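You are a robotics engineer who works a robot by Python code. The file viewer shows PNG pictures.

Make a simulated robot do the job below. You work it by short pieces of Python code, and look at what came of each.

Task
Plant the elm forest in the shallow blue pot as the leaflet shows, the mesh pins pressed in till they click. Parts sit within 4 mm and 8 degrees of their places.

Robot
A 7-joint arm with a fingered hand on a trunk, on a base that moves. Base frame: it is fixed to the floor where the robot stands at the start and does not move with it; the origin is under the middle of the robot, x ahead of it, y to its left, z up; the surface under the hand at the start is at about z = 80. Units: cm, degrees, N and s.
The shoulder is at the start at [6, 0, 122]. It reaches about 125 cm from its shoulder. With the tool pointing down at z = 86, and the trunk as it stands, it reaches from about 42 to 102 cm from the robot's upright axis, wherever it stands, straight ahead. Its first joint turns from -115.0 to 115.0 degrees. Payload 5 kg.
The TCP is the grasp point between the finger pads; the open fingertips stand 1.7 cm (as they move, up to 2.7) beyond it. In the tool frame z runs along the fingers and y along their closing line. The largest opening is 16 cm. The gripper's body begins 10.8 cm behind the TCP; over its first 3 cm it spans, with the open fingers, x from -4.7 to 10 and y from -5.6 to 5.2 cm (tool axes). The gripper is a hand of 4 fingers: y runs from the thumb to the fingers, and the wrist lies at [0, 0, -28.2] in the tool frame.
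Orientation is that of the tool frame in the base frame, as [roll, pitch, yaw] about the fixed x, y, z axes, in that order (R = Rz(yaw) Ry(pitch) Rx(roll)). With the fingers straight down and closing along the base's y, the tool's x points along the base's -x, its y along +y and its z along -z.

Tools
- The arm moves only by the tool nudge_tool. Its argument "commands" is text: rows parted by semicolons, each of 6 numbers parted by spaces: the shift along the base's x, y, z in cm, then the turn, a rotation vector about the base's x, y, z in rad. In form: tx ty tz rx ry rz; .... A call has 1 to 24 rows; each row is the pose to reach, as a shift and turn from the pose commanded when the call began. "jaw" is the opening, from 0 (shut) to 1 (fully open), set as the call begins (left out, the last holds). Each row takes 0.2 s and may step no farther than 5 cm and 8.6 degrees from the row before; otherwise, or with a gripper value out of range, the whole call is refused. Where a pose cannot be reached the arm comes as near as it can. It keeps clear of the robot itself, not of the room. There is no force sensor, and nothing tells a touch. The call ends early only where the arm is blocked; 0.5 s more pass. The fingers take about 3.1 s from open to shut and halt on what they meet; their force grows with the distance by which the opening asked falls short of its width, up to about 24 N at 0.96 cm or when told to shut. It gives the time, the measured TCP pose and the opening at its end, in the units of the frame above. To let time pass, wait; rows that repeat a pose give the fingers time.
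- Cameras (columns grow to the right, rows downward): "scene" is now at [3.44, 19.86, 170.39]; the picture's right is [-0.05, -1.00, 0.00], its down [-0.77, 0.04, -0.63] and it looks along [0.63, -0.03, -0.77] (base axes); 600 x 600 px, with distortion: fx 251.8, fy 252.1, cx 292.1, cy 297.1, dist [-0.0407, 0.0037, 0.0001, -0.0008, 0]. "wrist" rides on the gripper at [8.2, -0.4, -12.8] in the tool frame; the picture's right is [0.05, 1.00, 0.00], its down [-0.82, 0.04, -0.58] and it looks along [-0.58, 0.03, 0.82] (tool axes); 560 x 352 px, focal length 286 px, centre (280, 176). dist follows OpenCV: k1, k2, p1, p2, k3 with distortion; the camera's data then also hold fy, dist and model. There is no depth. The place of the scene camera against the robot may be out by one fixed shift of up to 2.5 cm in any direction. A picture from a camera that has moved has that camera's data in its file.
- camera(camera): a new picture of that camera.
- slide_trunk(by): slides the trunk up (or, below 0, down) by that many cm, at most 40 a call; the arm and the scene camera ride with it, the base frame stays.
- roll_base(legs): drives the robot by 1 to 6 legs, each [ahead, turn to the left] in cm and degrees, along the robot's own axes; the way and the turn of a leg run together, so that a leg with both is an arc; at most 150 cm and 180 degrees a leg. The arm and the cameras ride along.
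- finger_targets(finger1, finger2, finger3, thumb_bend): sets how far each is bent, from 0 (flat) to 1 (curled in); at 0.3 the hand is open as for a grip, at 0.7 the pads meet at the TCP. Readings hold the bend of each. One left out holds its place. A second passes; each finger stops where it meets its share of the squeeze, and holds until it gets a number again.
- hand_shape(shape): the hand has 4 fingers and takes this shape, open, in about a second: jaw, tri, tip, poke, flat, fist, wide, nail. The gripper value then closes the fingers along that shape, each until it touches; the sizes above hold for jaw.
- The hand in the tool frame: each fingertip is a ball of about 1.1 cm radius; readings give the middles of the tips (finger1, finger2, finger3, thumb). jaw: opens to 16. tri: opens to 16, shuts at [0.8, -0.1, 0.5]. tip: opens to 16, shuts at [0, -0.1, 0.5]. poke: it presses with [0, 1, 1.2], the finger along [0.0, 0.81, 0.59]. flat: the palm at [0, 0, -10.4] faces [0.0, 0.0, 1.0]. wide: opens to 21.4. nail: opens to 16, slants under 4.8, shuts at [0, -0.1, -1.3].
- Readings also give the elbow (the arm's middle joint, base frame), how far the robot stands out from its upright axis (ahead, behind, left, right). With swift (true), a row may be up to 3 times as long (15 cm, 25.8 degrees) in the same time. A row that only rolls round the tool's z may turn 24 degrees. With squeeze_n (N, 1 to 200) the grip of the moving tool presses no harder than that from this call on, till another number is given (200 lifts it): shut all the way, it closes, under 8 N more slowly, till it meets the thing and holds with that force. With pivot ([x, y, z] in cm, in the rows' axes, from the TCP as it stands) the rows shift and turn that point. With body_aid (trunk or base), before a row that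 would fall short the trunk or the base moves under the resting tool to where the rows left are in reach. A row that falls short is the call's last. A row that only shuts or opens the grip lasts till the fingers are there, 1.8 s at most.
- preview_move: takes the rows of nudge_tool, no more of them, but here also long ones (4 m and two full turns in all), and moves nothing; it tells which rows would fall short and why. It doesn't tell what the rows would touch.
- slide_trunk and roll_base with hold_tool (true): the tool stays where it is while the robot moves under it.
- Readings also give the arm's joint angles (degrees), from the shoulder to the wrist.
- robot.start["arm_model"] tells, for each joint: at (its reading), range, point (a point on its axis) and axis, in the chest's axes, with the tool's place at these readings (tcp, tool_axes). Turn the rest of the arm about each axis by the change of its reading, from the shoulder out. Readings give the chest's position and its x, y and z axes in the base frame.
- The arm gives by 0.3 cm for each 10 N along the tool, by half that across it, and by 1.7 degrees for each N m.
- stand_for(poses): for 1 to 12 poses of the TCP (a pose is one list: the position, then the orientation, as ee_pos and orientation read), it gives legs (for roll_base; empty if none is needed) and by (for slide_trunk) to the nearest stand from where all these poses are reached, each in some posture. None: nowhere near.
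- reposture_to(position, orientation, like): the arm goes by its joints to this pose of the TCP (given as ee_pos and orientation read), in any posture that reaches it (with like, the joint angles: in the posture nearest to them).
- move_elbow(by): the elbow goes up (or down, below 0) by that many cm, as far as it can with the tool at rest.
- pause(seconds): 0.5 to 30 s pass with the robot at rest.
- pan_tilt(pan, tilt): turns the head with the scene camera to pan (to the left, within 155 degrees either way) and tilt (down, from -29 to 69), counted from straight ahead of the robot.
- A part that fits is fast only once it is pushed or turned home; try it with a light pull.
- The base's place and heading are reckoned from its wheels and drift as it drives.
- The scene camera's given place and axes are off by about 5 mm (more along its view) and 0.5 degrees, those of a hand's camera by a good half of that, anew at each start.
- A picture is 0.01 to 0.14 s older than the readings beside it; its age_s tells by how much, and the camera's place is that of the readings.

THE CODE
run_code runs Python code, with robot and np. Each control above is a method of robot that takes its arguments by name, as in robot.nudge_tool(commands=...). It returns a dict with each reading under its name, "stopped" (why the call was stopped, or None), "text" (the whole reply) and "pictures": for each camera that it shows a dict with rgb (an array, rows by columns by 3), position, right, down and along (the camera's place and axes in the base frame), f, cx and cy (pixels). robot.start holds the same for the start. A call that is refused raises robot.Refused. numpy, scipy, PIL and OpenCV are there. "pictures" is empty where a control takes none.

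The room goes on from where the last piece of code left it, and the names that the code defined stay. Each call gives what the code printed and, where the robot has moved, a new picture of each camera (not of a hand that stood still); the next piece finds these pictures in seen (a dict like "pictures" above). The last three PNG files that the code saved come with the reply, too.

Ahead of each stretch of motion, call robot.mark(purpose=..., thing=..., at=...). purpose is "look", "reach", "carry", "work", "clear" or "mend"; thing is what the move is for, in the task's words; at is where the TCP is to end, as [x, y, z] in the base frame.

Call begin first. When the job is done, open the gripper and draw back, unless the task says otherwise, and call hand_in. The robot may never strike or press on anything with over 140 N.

Request:
begin()

```text
The code runs in /workdir/runs/start0.
time: 0.0
ee_pos: [62.98, 9.87, 112.15]
orientation: [180.0, 0.0, 179.9]
finger_gap: 15.98
shape: jaw
bend: [0.3, 0.3, 0.3, 0.3]
fingertips: [[2.98, 9.05, 0.73], [-0.11, 9.0, 0.67], [-2.93, 9.03, 0.71], [0.0, -9.19, 0.37]]
joint angles: [4.6, 20.1, 17.3, 112.3, -7.9, 48.7, -73.1]
elbow: [27.03, -0.15, 167.68]
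trunk travel left (down, up): [-57.5, 41.5]
robot x, y, heading: [-0.12, -0.26, 0.1]
stands out: [69.4, 31.0, 35.0, 35.0]
chest position: [0.03, 0.09, 121.89]
chest axes: [[1.0, 0.0, -0.0001], [0.0, 1.0, -0.0001], [0.0001, 0.0001, 1.0]]
head pan, tilt: [-2.9, 50.7]
at 0 s; pictures: scene, wrist
```

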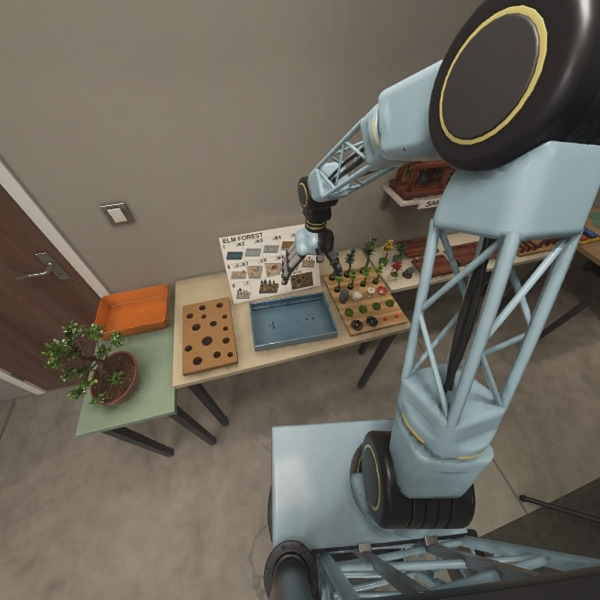

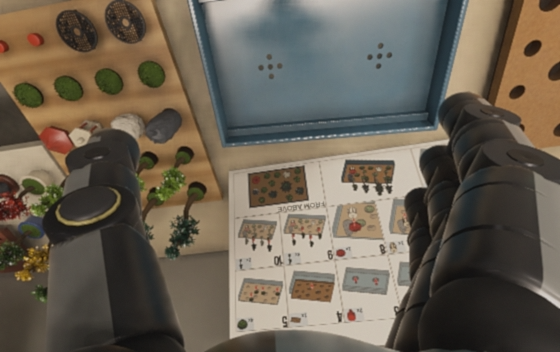

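```python
from PIL import Image
import cv2, os
print(robot.start.keys())
for k,v in robot.start.items():
    if k not in ('pictures','text'): print(k, v)
P=robot.start['pictures']
for k,v in P.items():
    print(k,{a:b for a,b in v.items() if a!='rgb'}, v['rgb'].shape)
def save(img,name,box=None,s=3):
    im=Image.fromarray(img)
    if box: im=im.crop(box)
    im=im.resize((int(im.width*s),int(im.height*s)),Image.LANCZOS)
    im.save(name)
save(P['scene']['rgb'],'a.png',(160,200,440,400),5)
save(np.ascontiguousarray(P['wrist']['rgb'][::-1,::-1]),'b.png',None,2.6)
print(os.getcwd(), os.listdir('.'))
```

```text
dict_keys(['stopped', 'text', 'time', 'ee_pos', 'orientation', 'finger_gap', 'shape', 'bend', 'fingertips', 'joint angles', 'elbow', 'trunk travel left (down, up)', 'robot x, y, heading', 'stands out', 'chest position', 'chest axes', 'head pan, tilt', 'pictures', 'arm_model'])
stopped None
time 0.0
ee_pos [62.98, 9.87, 112.15]
orientation [180.0, 0.0, 179.9]
finger_gap 15.98
shape jaw
bend [0.3, 0.3, 0.3, 0.3]
fingertips [[2.98, 9.05, 0.73], [-0.11, 9.0, 0.67], [-2.93, 9.03, 0.71], [0.0, -9.19, 0.37]]
joint angles [4.6, 20.1, 17.3, 112.3, -7.9, 48.7, -73.1]
elbow [27.03, -0.15, 167.68]
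trunk travel left (down, up) [-57.5, 41.5]
robot x, y, heading [-0.12, -0.26, 0.1]
stands out [69.4, 31.0, 35.0, 35.0]
chest position [0.03, 0.09, 121.89]
chest axes [[1.0, 0.0, -0.0001], [0.0, 1.0, -0.0001], [0.0001, 0.0001, 1.0]]
head pan, tilt [-2.9, 50.7]
arm_model {'at': [4.62, 20.09, 17.31, 112.29, -7.86, 48.72, -73.1], 'range': [[-112.0, 112.0], [-18.0, 155.0], [-147.0, 147.0], [2.0, 147.0], [-164.0, 164.0], [-115.0, 115.0], [-172.0, 172.0]], 'point': [[5.99, -0.01, -9.99], [5.99, -0.01, 0.01], [11.12, -0.43, 14.07], [27.04, -0.43, 45.48], [40.52, 3.05, 38.97], [63.06, 9.89, 18.3], [63.06, 9.88, 11.3]], 'axis': [[0.0001, 0.0001, -1.0], [0.0805, 0.9968, 0.0001], [0.3423, -0.0277, 0.9392], [-0.2017, 0.9741, 0.1023], [0.7193, 0.2182, -0.6596], [-0.2908, 0.9568, -0.0006], [0.0003, -0.0005, -1.0]], 'slides': [False, False, False, False, False, False, False], 'tcp': [63.07, 9.87, -9.87], 'tool_axes': [[-1.0, -0.0001, -0.0003], [-0.0001, 1.0, -0.0005], [0.0003, -0.0005, -1.0]]}
scene {'position': array([  3.44,  19.86, 170.39]), 'right': array([-5.110e-02, -9.987e-01,  1.000e-04]), 'down': array([-0.7734,  0.0395, -0.6327]), 'along': array([ 0.6318, -0.0324, -0.7744]), 'f': 251.8, 'cx': 292.1, 'cy': 297.1, 'fy': 252.1, 'dist': array([-0.0407,  0.0037,  0.0001, -0.0008,  0.    ]), 'model': 'radial', 'age_s': 0.046} (600, 600, 3)
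wrist {'position': array([ 54.81,   9.48, 124.86]), 'right': array([-0.0504,  0.9988, -0.002 ]), 'down': array([0.8157, 0.0422, 0.5769]), 'along': array([ 0.5763,  0.0273, -0.8168]), 'f': 285.9, 'cx': 280.0, 'cy': 176.0, 'age_s': 0.044} (352, 560, 3)
/workdir/runs/start0 ['now.json', '.link', '.new', 'a.png', '.mark', '.shown', 'printed.txt', 'pics', 'b.png']
at 0 s; pictures: a.png, b.png
```

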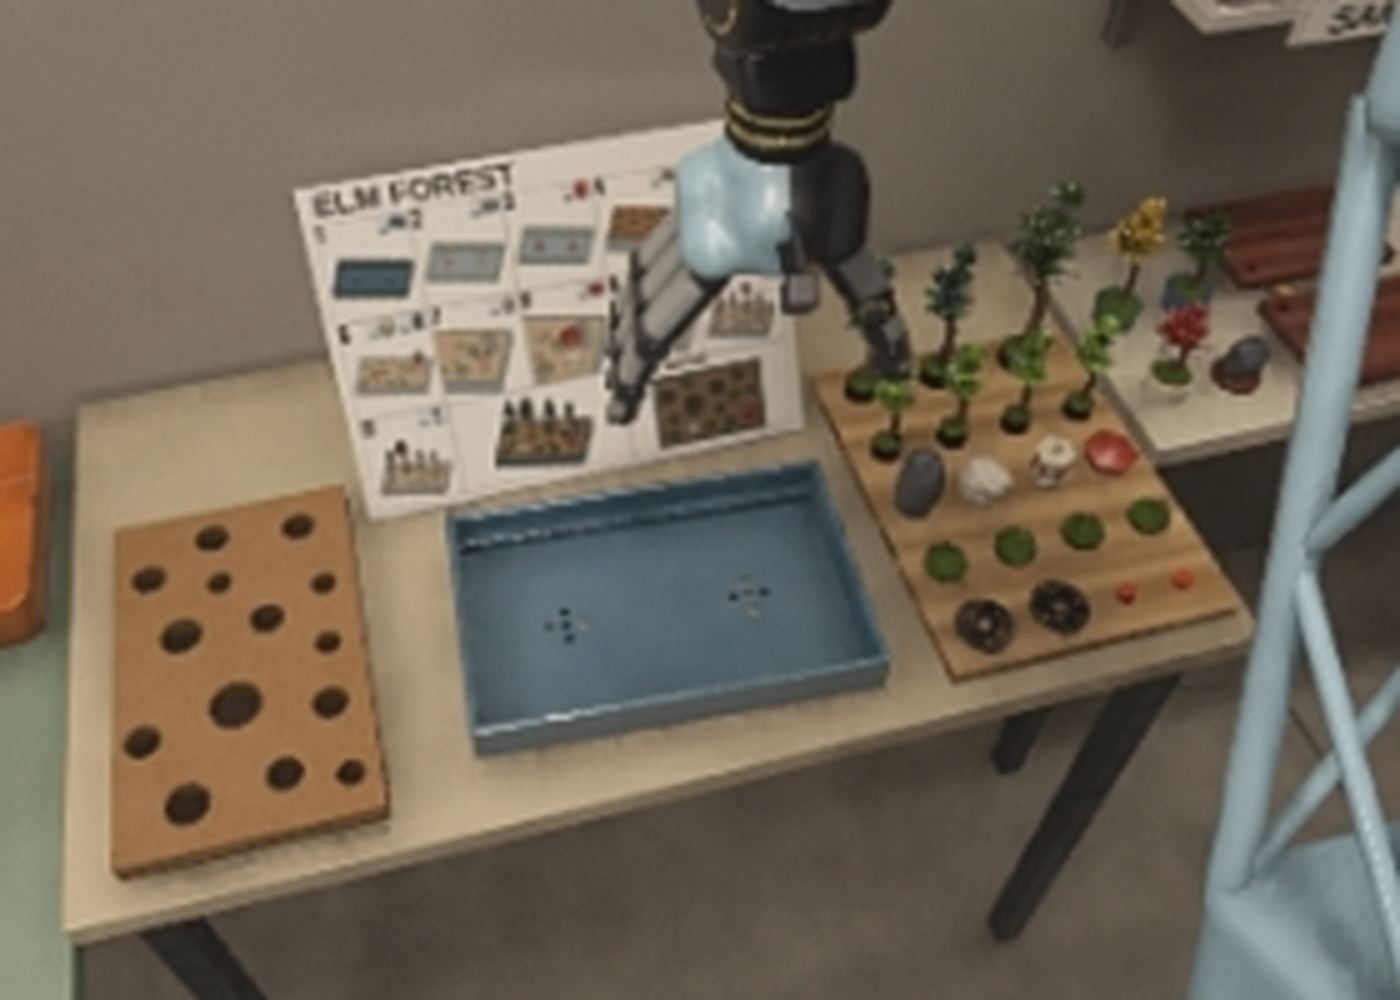

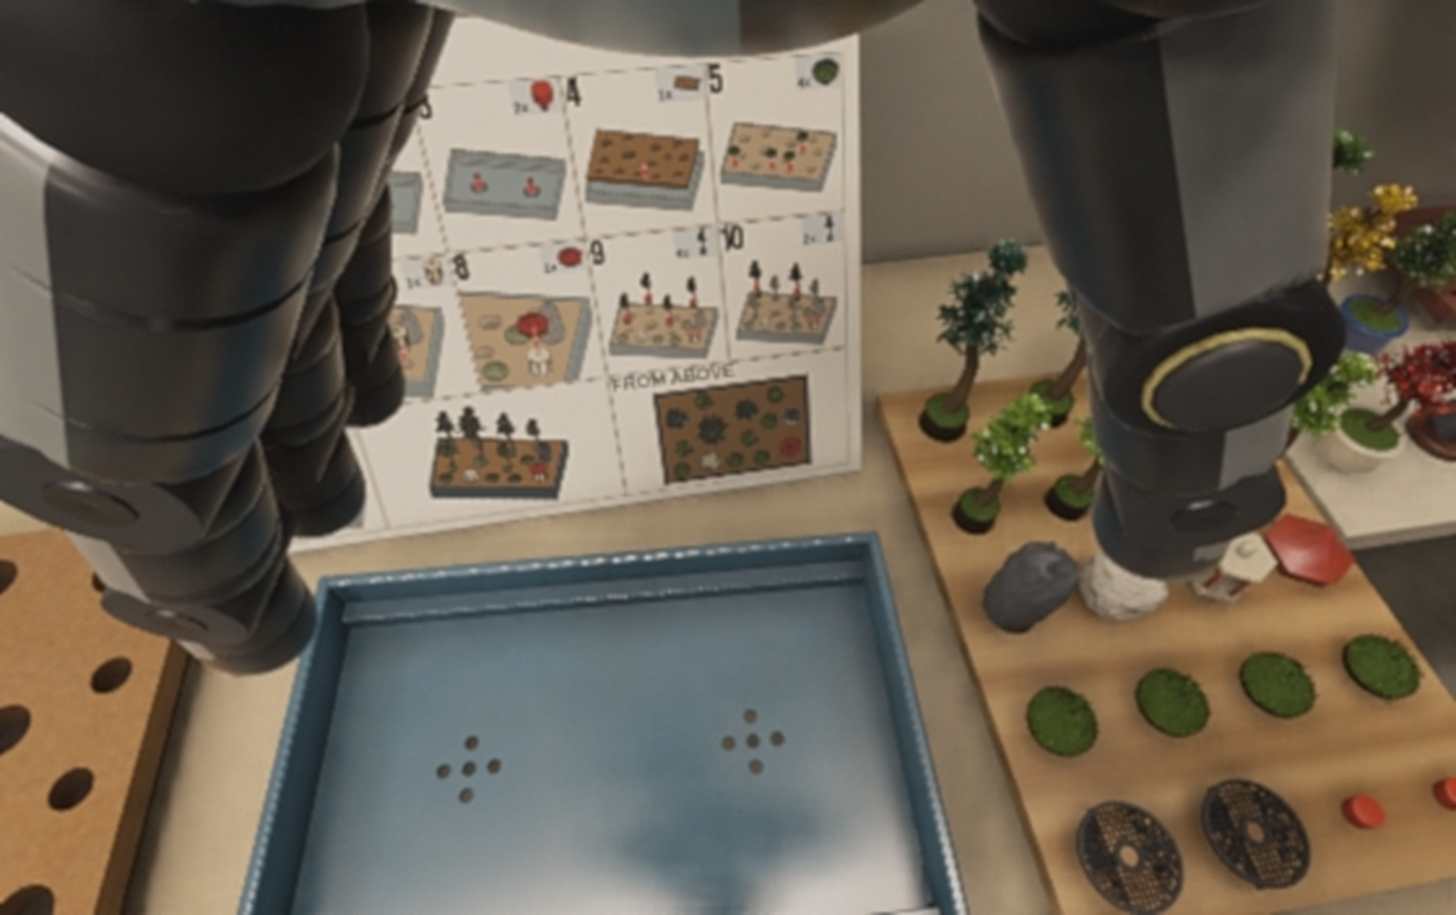

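```python
from scipy.spatial.transform import Rotation as Rot
def camK(c):
    return np.array([[c['f'],0,c['cx']],[0,c.get('fy',c['f']),c['cy']],[0,0,1.]])
def camR(c): return np.array([c['right'],c['down'],c['along']],float)
def proj(c,X):
    X=np.asarray(X,float); sh=X.shape[:-1]
    Y=(X.reshape(-1,3)-c['position'])@camR(c).T
    x=Y[:,0]/Y[:,2]; y=Y[:,1]/Y[:,2]
    if 'dist' in c:
        k1,k2,p1,p2,k3=c['dist']; r2=x*x+y*y; f=1+k1*r2+k2*r2*r2+k3*r2**3
        x,y=x*f+2*p1*x*y+p2*(r2+2*x*x), y*f+p1*(r2+2*y*y)+2*p2*x*y
    return np.stack([c['f']*x+c['cx'],c.get('fy',c['f'])*y+c['cy']],-1).reshape(*sh,2)
def ray(c,uv):
    uv=np.asarray(uv,float).reshape(-1,1,2)
    n=cv2.undistortPoints(uv,camK(c),np.array(c['dist']) if 'dist' in c else None).reshape(-1,2)
    d=np.c_[n,np.ones(len(n))]@camR(c)
    return d/np.linalg.norm(d,axis=1,keepdims=True)
def hit(c,uv,z):
    d=ray(c,uv); t=(z-c['position'][2])/d[:,2]
    r=c['position']+d*t[:,None]
    return r[0] if np.ndim(uv)==1 else r
def tri(obs):
    A=np.zeros((3,3));b=np.zeros(3)
    for c,uv in obs:
        d=ray(c,uv)[0];M=np.eye(3)-np.outer(d,d);A+=M;b+=M@c['position']
    X=np.linalg.solve(A,b)
    return X,[np.round(proj(c,X)-np.array(uv),1) for c,uv in obs]
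def ortho(c,z,x0,x1,y0,y1,s=20,grid=5,name=None):
    xs=x1-(np.arange(int((x1-x0)*s))+.5)/s; ys=y1-(np.arange(int((y1-y0)*s))+.5)/s
    X,Y=np.meshgrid(xs,ys,indexing='ij')
    uv=proj(c,np.stack([X,Y,np.full_like(X,z)],-1)).astype(np.float32)
    im=cv2.remap(c['rgb'],uv[...,0],uv[...,1],cv2.INTER_CUBIC)
    if grid:
        ov=im.copy()
        for x in np.arange(np.ceil(x0/grid)*grid,x1,grid):
            r=int((x1-x)*s);cv2.line(ov,(0,r),(im.shape[1],r),(255,255,255),1);cv2.putText(im,'%g'%x,(2,r-2),0,.45,(255,255,0),1)
        for y in np.arange(np.ceil(y0/grid)*grid,y1,grid):
            r=int((y1-y)*s);cv2.line(ov,(r,0),(r,im.shape[0]),(255,255,255),1);cv2.putText(im,'%g'%y,(r+2,12),0,.45,(255,255,0),1)
        im=cv2.addWeighted(im,.7,ov,.3,0)
    if name: Image.fromarray(im).save(name)
    return im
S0=P['scene'];W0=P['wrist']
ortho(S0,80,35,100,-30,65,15,name='a.png')
ortho(W0,80,45,100,-25,45,20,name='b.png')
print(os.listdir('pics'))
c2=robot.camera(camera='scene')['pictures']['scene']
print(np.abs(c2['rgb'].astype(float)-S0['rgb']).mean())
```

```text
['001_scene.png', '000_scene.png', '000_wrist.json', '000_scene.json', '001_wrist.json', '001_wrist.png', '000_wrist.png', '001_scene.json']
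0.8001101851851852
at 0 s; pictures: a.png, b.png
```

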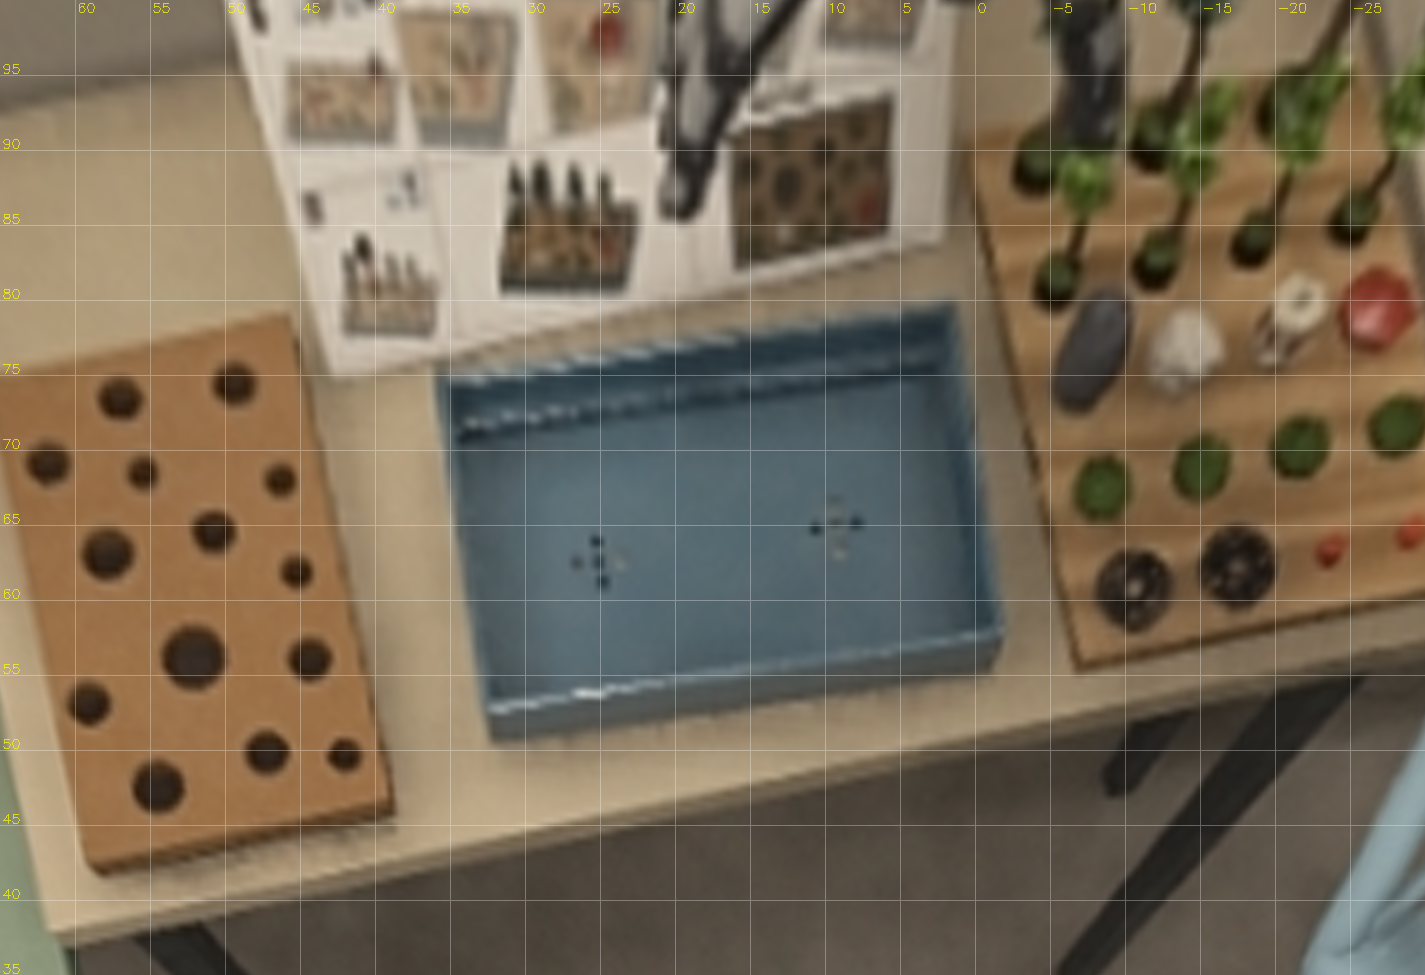

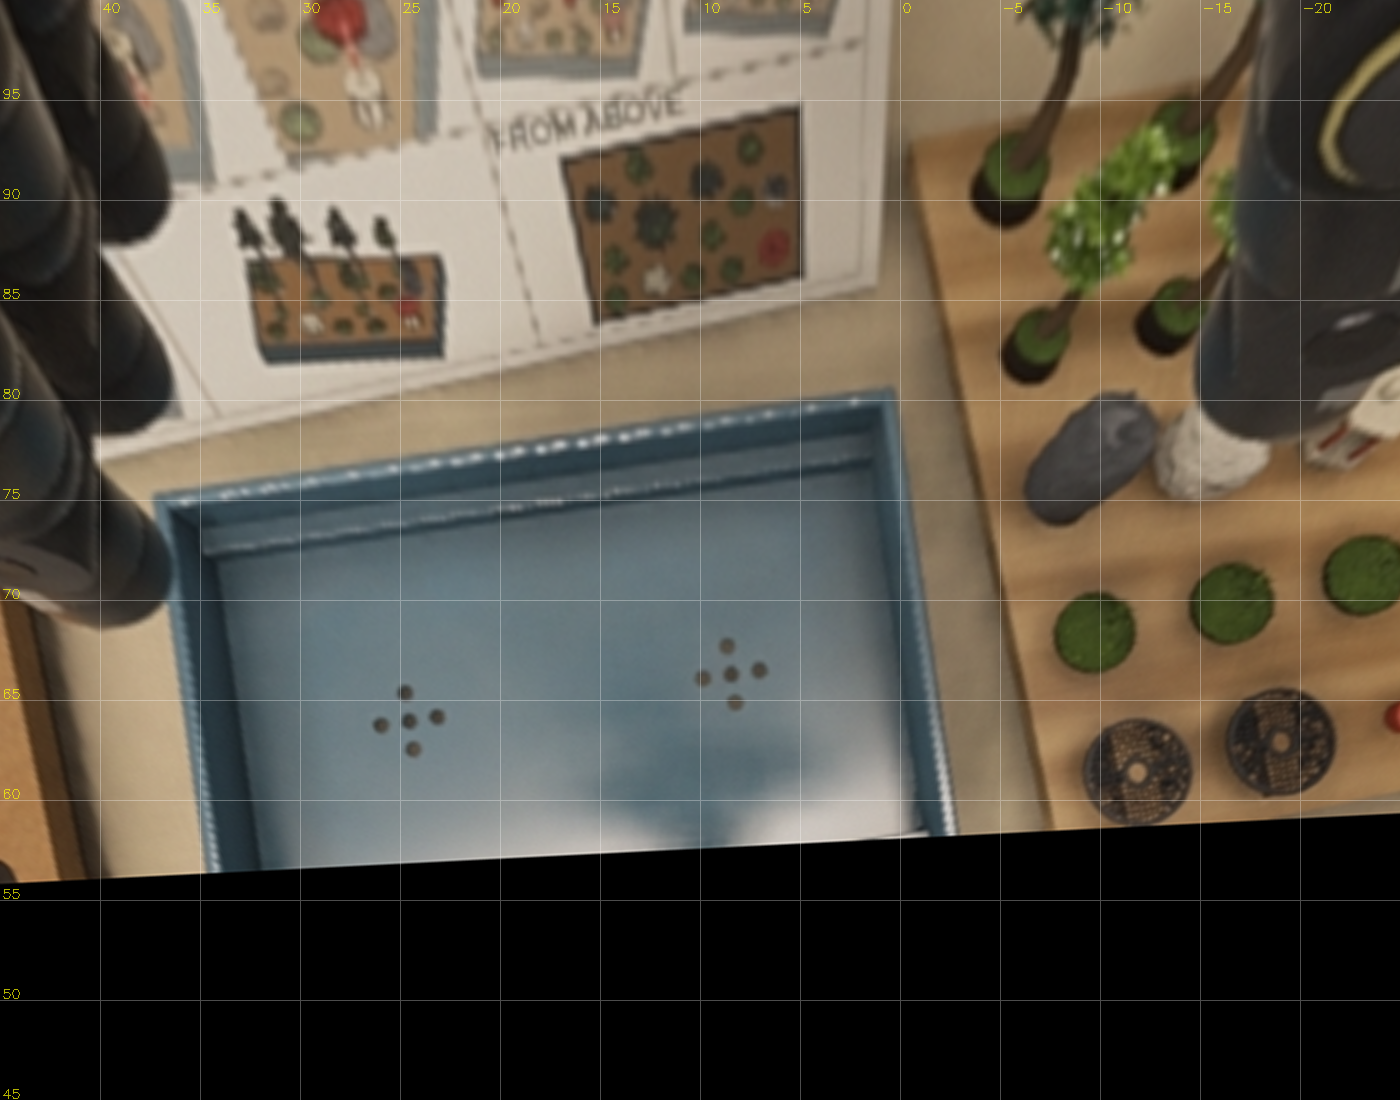

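```python
def sA(u,v): return (160+u/5-.5,200+v/5-.5)
def wB(u,v): return (559.5-u/2.6,351.5-v/2.6)
for n,a,b in [('BR',(803,427),(861,468)),('hole1',(565,624),(469,769)),('hole2',(749,594),(753,741)),('pin3',(582,189),(542,93)),('roof8',(597,289),(570,257)),('roofpic8',(571,336),(533,325)),('potFR',(818,461),(876,534)),('potFL',(447,510),(322,578)),('redtop',(750,411),(790,447))]:
    print(n,tri([(S0,sA(*a)),(W0,wB(*b))]))
print(hit(S0,sA(370,520),80),hit(W0,wB(861,468),80),hit(W0,wB(290,549),80))
```

```text
BR (array([ 9.20640172e+01, -4.75657635e-02,  7.11064793e+01]), [array([ 0.9, -0.1]), array([2.1, 0. ])])
hole1 (array([64.44751115, 25.37894753, 77.35505754]), [array([-0.1, -0. ]), array([-0.2, -0.2])])
hole2 (array([67.22645536,  8.5901746 , 76.57541853]), [array([0.5, 0.1]), array([1.4, 0.4])])
pin3 (array([ 93.66684462,  21.94800866, 102.49049109]), [array([ 0.8, -1.6]), array([ 2.4, -5. ])])
roof8 (array([91.45839489, 21.36416718, 92.93587786]), [array([ 0.1, -1.6]), array([ 0.4, -4.6])])
roofpic8 (array([89.696968  , 24.14849502, 88.66275327]), [array([-0.2, -1.4]), array([-0.5, -3.7])])
potFR (array([81.70967446,  0.3732739 , 77.72590029]), [array([ 0.9, -0.1]), array([ 2.3, -0.1])])
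potFL (array([74.03181988, 35.66415737, 82.24094915]), [array([-0.2, -0.4]), array([-0.6, -1.1])])
redtop (array([92.6335761 ,  5.97955824, 73.15311014]), [array([0.3, 0.1]), array([0.7, 0.3])])
[74.79567015 42.89026614 80.        ] [85.92418736  1.12126359 80.        ] [77.24038661 40.1698616  80.        ]
at 0 s; pictures: none, as the robot has not moved
```

```python
BR=hit(W0,wB(861,468),80);BL_=hit(W0,wB(290,549),80)
e=(BR-BL_)/np.linalg.norm(BR-BL_);print(e,np.degrees(np.arctan2(e[0],-e[1])))
d=ray(W0,wB(858,35))[0];t=((BR-W0['position'])@e)/(d@e);TR=W0['position']+t*d;print(TR,np.linalg.norm(TR-BR))
BLs=hit(S0,sA(370,520),80)
d=ray(S0,sA(295,190))[0];t=((BLs-S0['position'])@e)/(d@e);TL=S0['position']+t*d;print(TL,np.linalg.norm(TL-BLs))
```

```text
[ 0.21708136 -0.97615351  0.        ] 12.537664630398146
[ 99.49428293   4.13904174 103.98005044] 27.71817631289825
[ 92.42977905  46.81181764 103.53393776] 29.66793874689701
at 0 s; pictures: none, as the robot has not moved
```

```python
R0=Rot.from_matrix(np.diag([-1.,1,-1]))
def ori(yaw=0,pitch=0,roll=0):
    # yaw about base z; pitch>0 points the fingers forward; roll>0 points them to the left
    return Rot.from_euler('z',yaw,degrees=True)*Rot.from_euler('y',-pitch,degrees=True)*Rot.from_euler('x',roll,degrees=True)*R0
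def Rof(r): return Rot.from_euler('xyz',r['orientation'],degrees=True)
class St: pass
st=St(); st.p=np.array([63.0,9.95,112.05]); st.R=R0; st.last=robot.start; st.log=[]
from scipy.spatial.transform import Slerp
def rows_to(wps,step=4.0,ang=7.5,p0=None,Rs=None):
    p=st.p.copy() if p0 is None else p0; R=st.R if Rs is None else Rs; out=[]
    for w in wps:
        q=np.array(w[0],float); Q=w[1] if len(w)>1 and w[1] is not None else R; s=w[2] if len(w)>2 else step
        n=max(1,int(np.ceil(np.linalg.norm(q-p)/s-1e-6)),int(np.ceil(np.degrees((Q*R.inv()).magnitude())/ang-1e-6)))
        rv=(Q*R.inv()).as_rotvec()
        for i in range(1,n+1): out.append((p+(q-p)*i/n,Rot.from_rotvec(rv*i/n)*R))
        p,R=q,Q
    return out
def fmt(rows): return '; '.join(' '.join('%.4f'%v for v in np.r_[p-st.p,(R*st.R.inv()).as_rotvec()]) for p,R in rows)
def show(r):
    print('t',r['time'],'pos',r['ee_pos'],'err',np.round(np.array(r['ee_pos'])-st.p,2),'rot err',np.round(np.degrees((Rof(r)*st.R.inv()).as_rotvec()),1),'gap',r['finger_gap'],'bend',r['bend'],'stopped',r['stopped'])
def send(rows,**kw):
    while rows:
        ch,rows=rows[:24],rows[24:]
        r=robot.nudge_tool(commands=fmt(ch),**kw); kw={}
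        st.p,st.R=ch[-1]; st.last=r; st.log.append((st.p.copy(),st.R,r)); show(r)
        if r['stopped']: print(r['text']); break
    return r
def go(*wps,step=4.0,ang=7.5,**kw): return send(rows_to(wps,step,ang),**kw)
def pv(*wps):
    r=robot.preview_move(commands=fmt([(np.array(w[0],float),w[1] if len(w)>1 else st.R) for w in wps])); print(r['text'])
def wcam(): return robot.camera(camera='wrist')['pictures']['wrist']
def scam(): return robot.camera(camera='scene')['pictures']['scene']
Rs_=Rof(robot.start)
CT=Rs_.inv().apply(W0['position']-np.array(robot.start['ee_pos'])); CA=Rs_.inv().apply(camR(W0)); print(CT,CA)
def fakecam(p,R):
    a=R.apply(CA); return dict(position=np.array(p)+R.apply(CT),right=a[0],down=a[1],along=a[2],f=285.9,cx=280.,cy=176.)
BL=BR-42.5*e; up=np.array([.488,.108,.866]); nL=np.cross(e,up); print(nL)
def leaf(s,t): return BL+s*e+t*up
RL=ori(12.5,28)
cpos=leaf(12,12)+24*nL; pL=cpos-RL.apply(CT); print(pL,(pL-BL)@nL)
print(proj(fakecam(pL,RL),[leaf(0,0),leaf(0,26),leaf(24,0),leaf(24,26)]))
pv((pL,RL))
```

```text
[  8.16930688  -0.40425874 -12.71      ] [[ 0.05214316  0.99871051  0.002     ]
 [-0.8156251   0.0436236  -0.5769    ]
 [-0.57625147  0.02830579  0.8168    ]]
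[-0.84534894 -0.18799245  0.4998077 ]
[77.65096724 30.92548874 95.0003782 ] 8.888092997372077
[[424.32652257  20.89663295]
 [402.50856772 325.63626605]
 [129.9085302    3.44641421]
 [124.96708577 317.53093935]]
every row is in reach
fingertips at the last pose, as now bent (base frame): [[73.5, 39.1, 93.0], [76.1, 39.7, 94.4], [78.7, 40.3, 95.8], [79.9, 21.9, 94.7]]
at 0 s; pictures: scene, wrist
```

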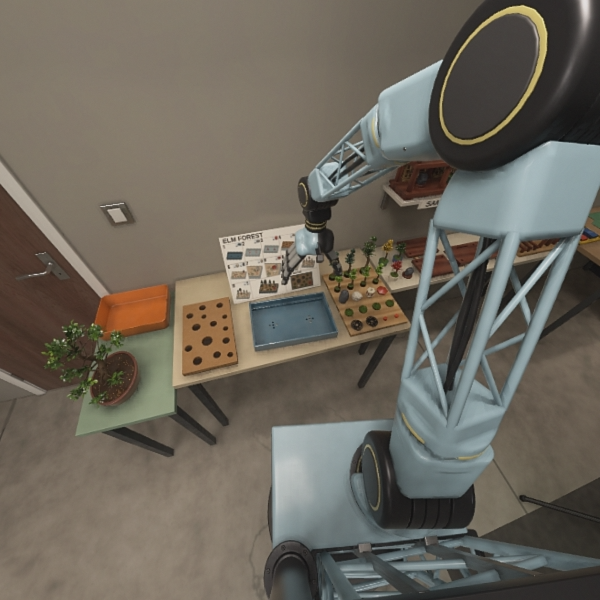

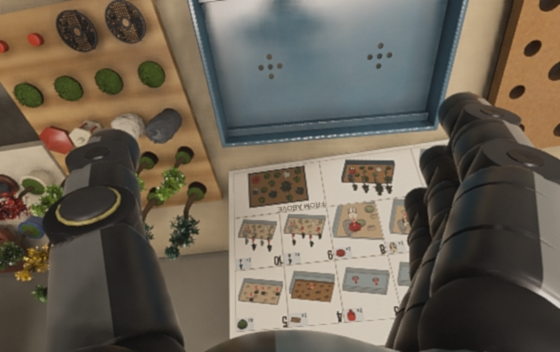

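```python
cpos=leaf(11,12)+24*nL; pL=cpos-RL.apply(CT)
robot.mark(purpose='look',thing='leaflet',at=list(np.round(pL,1)))
r=robot.hand_shape(shape='nail'); print(r['text'])
r=go((pL,RL))
def wavg(n=3):
    cs=[wcam() for i in range(n)]; c=dict(cs[0]); c['rgb']=np.mean([x['rgb'] for x in cs],0).round().astype(np.uint8); return c
W1=wavg(); print(r['text'])
def flip(c): return np.ascontiguousarray(c['rgb'][::-1,::-1])
save(flip(W1),'a.png',(100,0,460,352),4)
```

```text
time: 0.9
ee_pos: [62.99, 9.88, 112.15]
orientation: [180.0, 0.0, 179.9]
finger_gap: 15.98
shape: nail
bend: [0.06, 0.3, 0.06, 0.25]
fingertips: [[2.99, 11.82, -0.88], [-0.11, 9.0, 0.67], [-3.05, 11.74, -0.91], [0.09, -9.25, 0.41]]
joint angles: [4.6, 20.1, 17.3, 112.3, -7.8, 48.7, -73.1]
elbow: [27.03, -0.15, 167.68]
trunk travel left (down, up): [-57.5, 41.5]
robot x, y, heading: [-0.12, -0.26, 0.1]
stands out: [69.4, 31.0, 35.0, 35.0]
chest position: [0.03, 0.09, 121.89]
chest axes: [[1.0, 0.0, -0.0001], [0.0, 1.0, -0.0001], [0.0001, 0.0001, 1.0]]
head pan, tilt: [-2.9, 50.7]
t 3.0 pos [77.41, 31.8, 95.15] err [-0.02 -0.1   0.15] rot err [-0.1  0.3 -0.1] gap 15.98 bend [0.02, 0.3, 0.02, 0.3] stopped None
time: 3.0
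ee_pos: [77.41, 31.8, 95.15]
orientation: [-180.0, 27.7, -167.6]
finger_gap: 15.98
shape: nail
bend: [0.02, 0.3, 0.02, 0.3]
fingertips: [[3.04, 12.22, -1.31], [0.02, 9.04, 0.62], [-3.02, 12.3, -1.28], [0.09, -9.25, 0.41]]
joint angles: [-30.0, 42.0, -4.9, 104.8, -30.3, 7.4, -45.9]
elbow: [37.75, 17.94, 156.04]
joints allow a turn about the tool's z of: [310.0, -160.0]
trunk travel left (down, up): [-57.5, 41.5]
robot x, y, heading: [-0.12, -0.26, 0.1]
stands out: [81.5, 31.0, 45.9, 35.0]
chest position: [-0.02, 0.09, 121.9]
chest axes: [[1.0, -0.0001, 0.0003], [0.0001, 1.0, -0.0001], [-0.0003, 0.0001, 1.0]]
head pan, tilt: [-2.9, 50.7]
at 3 s; pictures: scene, wrist, a.png
```

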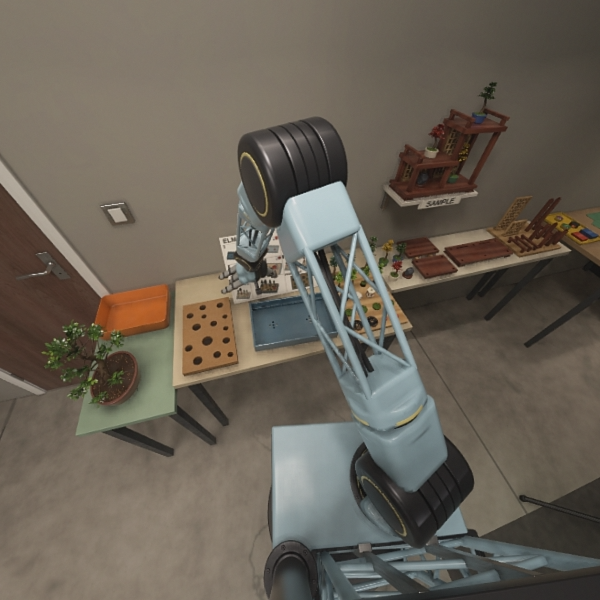

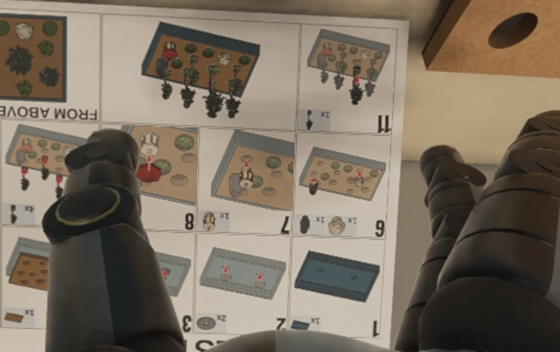

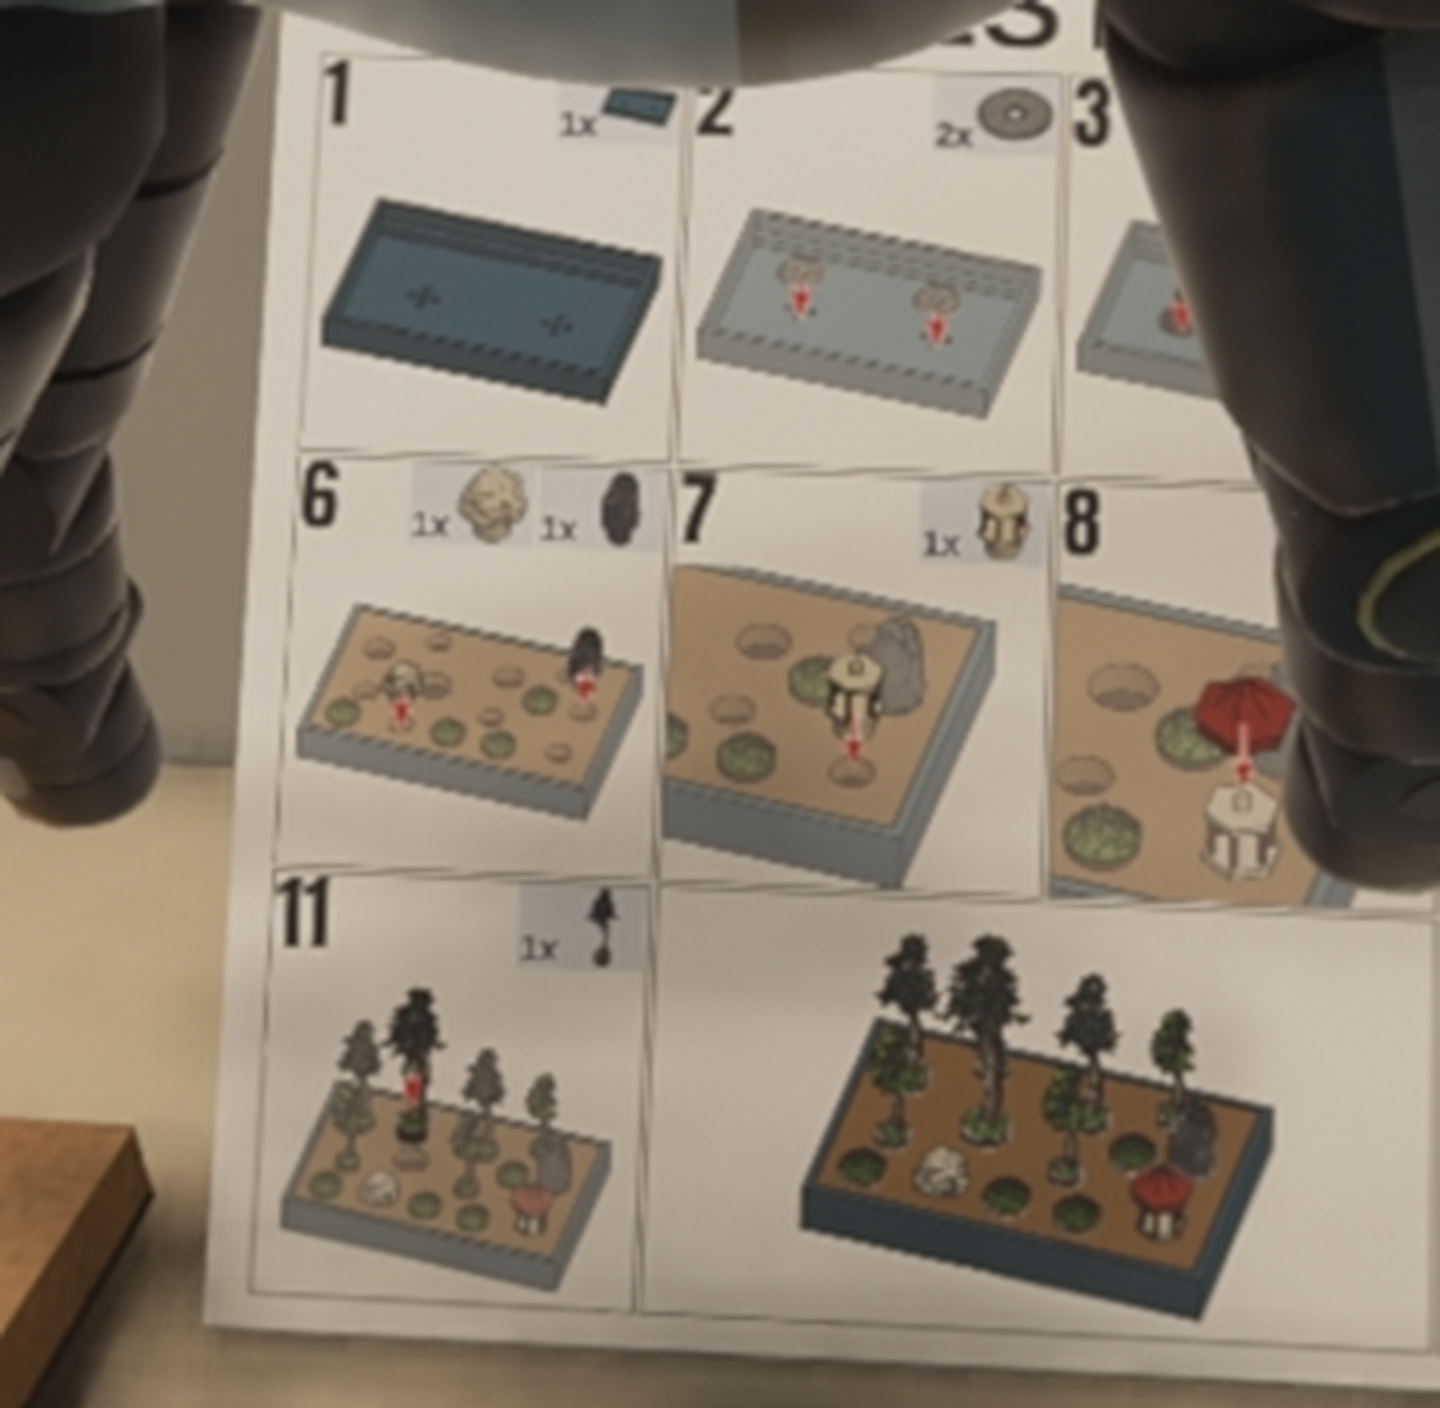

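```python
cpos=leaf(31,11)+24*nL; pL2=cpos-RL.apply(CT); print(pL2)
robot.mark(purpose='look',thing='leaflet',at=list(np.round(pL2,1)))
r=go((pL2,RL))
W2=wavg(4); S2=scam()
save(flip(W2),'a.png',(100,0,460,352),4)
save(flip(W2),'b.png',(230,210,420,352),7)
```

```text
[81.28751302 12.27057196 94.1343782 ]
t 4.7 pos [81.3, 12.24, 94.09] err [ 0.01 -0.03 -0.04] rot err [-0. -0. -0.] gap 15.98 bend [0.02, 0.3, 0.02, 0.3] stopped None
at 5 s; pictures: scene, wrist, a.png, b.png
```

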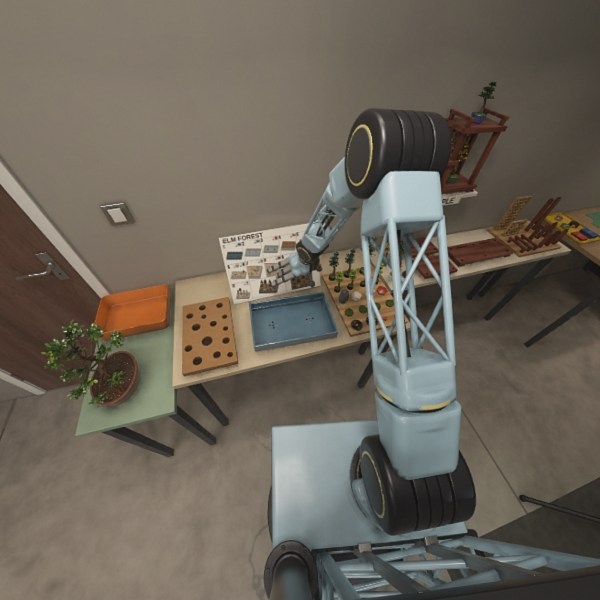

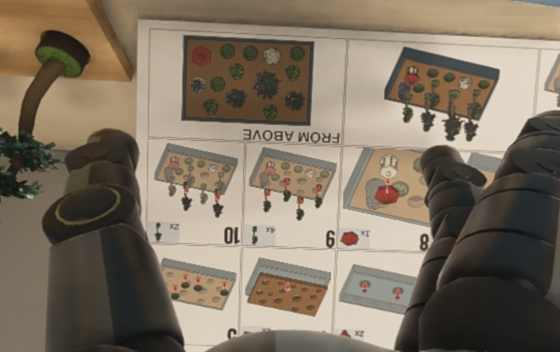

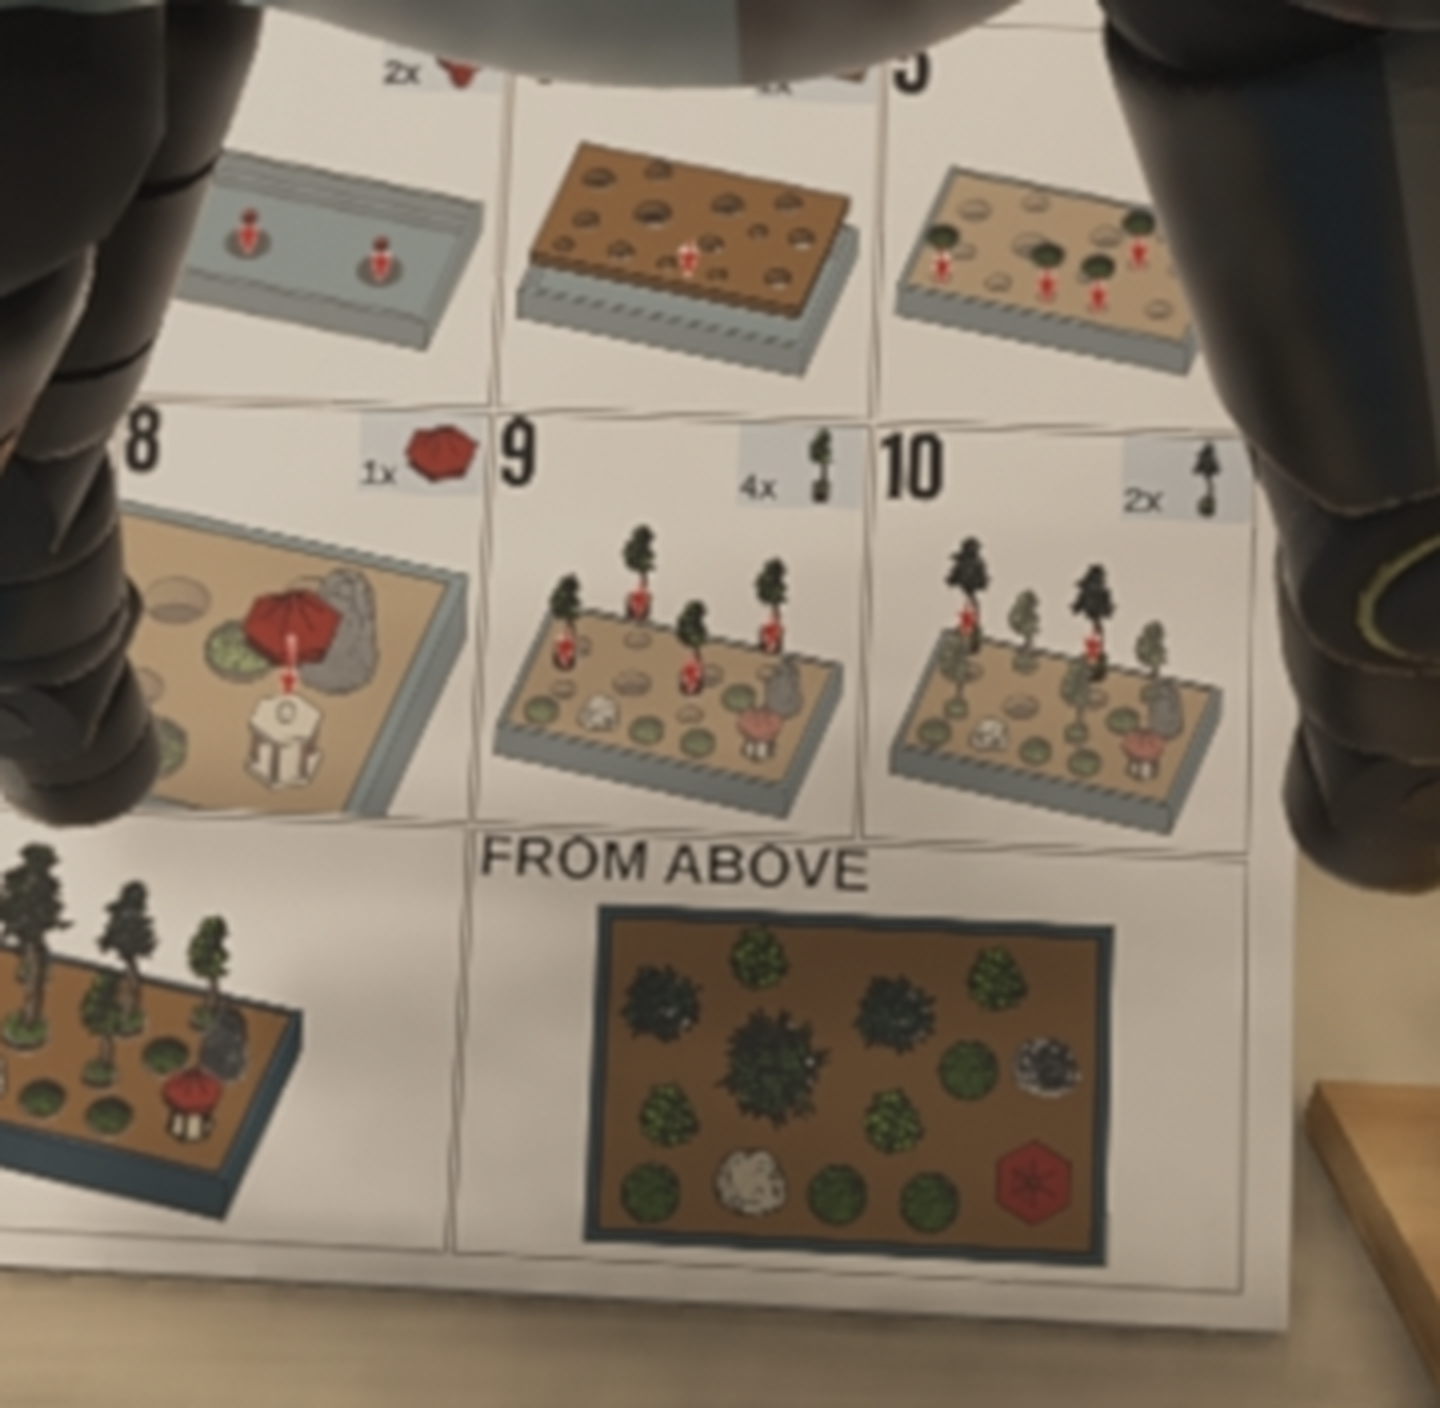

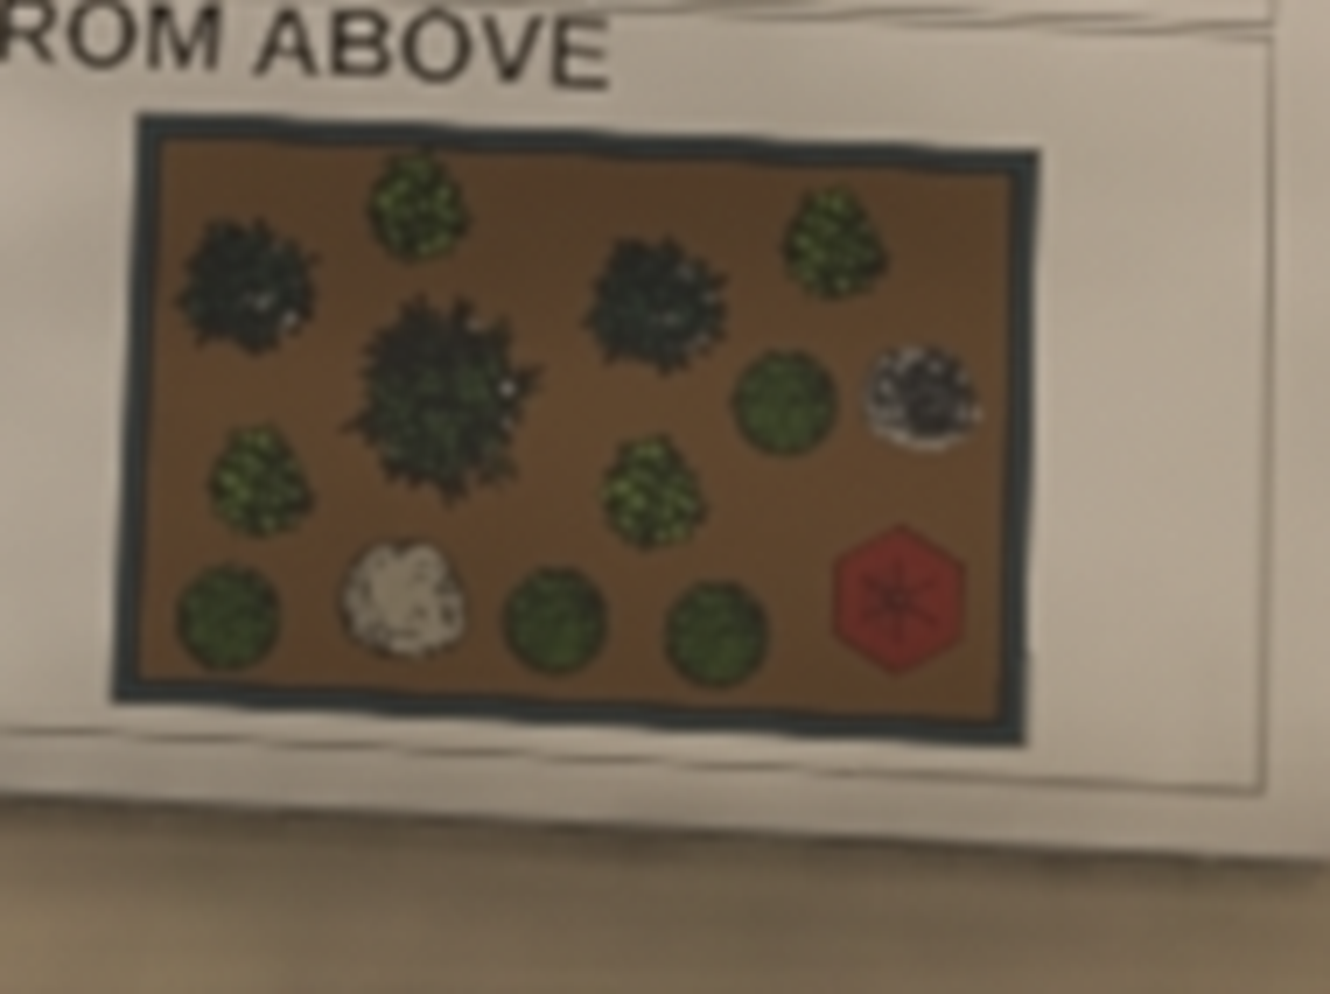

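```python
robot.mark(purpose='reach',thing='first mesh',at=[57,-12,98])
r=go(((70,7,99),ori(15,14)),((57,-12,98),ori(20)),jaw=0.40)
W3=wavg(3); S3=scam(); print(r['text'])
save(flip(W3),'a.png',None,2.8)
ortho(W3,81,48,85,-38,15,28,name='b.png')
```

```text
t 7.2 pos [57.01, -11.94, 98.12] err [0.01 0.06 0.12] rot err [ 0.2 -0.5  0.1] gap 6.46 bend [0.04, 0.58, 0.04, 0.5] stopped None
time: 7.2
ee_pos: [57.01, -11.94, 98.12]
orientation: [-180.0, 0.5, -159.9]
finger_gap: 6.46
shape: nail
bend: [0.04, 0.58, 0.04, 0.5]
fingertips: [[3.04, 12.02, -1.03], [0.02, 3.62, -0.03], [-2.99, 12.02, -1.19], [-0.01, -4.32, 0.0]]
joint angles: [40.4, 30.4, 32.0, 124.6, -29.7, 32.1, -96.5]
elbow: [29.11, -16.82, 162.97]
joints allow a turn about the tool's z of: [350.0, -110.0]
trunk travel left (down, up): [-57.5, 41.5]
robot x, y, heading: [-0.12, -0.26, 0.1]
stands out: [63.1, 31.0, 35.0, 35.0]
chest position: [0.03, 0.07, 121.86]
chest axes: [[1.0, 0.0001, -0.0001], [-0.0001, 1.0, 0.0001], [0.0001, -0.0001, 1.0]]
head pan, tilt: [-2.9, 50.7]
at 7 s; pictures: scene, wrist, a.png, b.png
```

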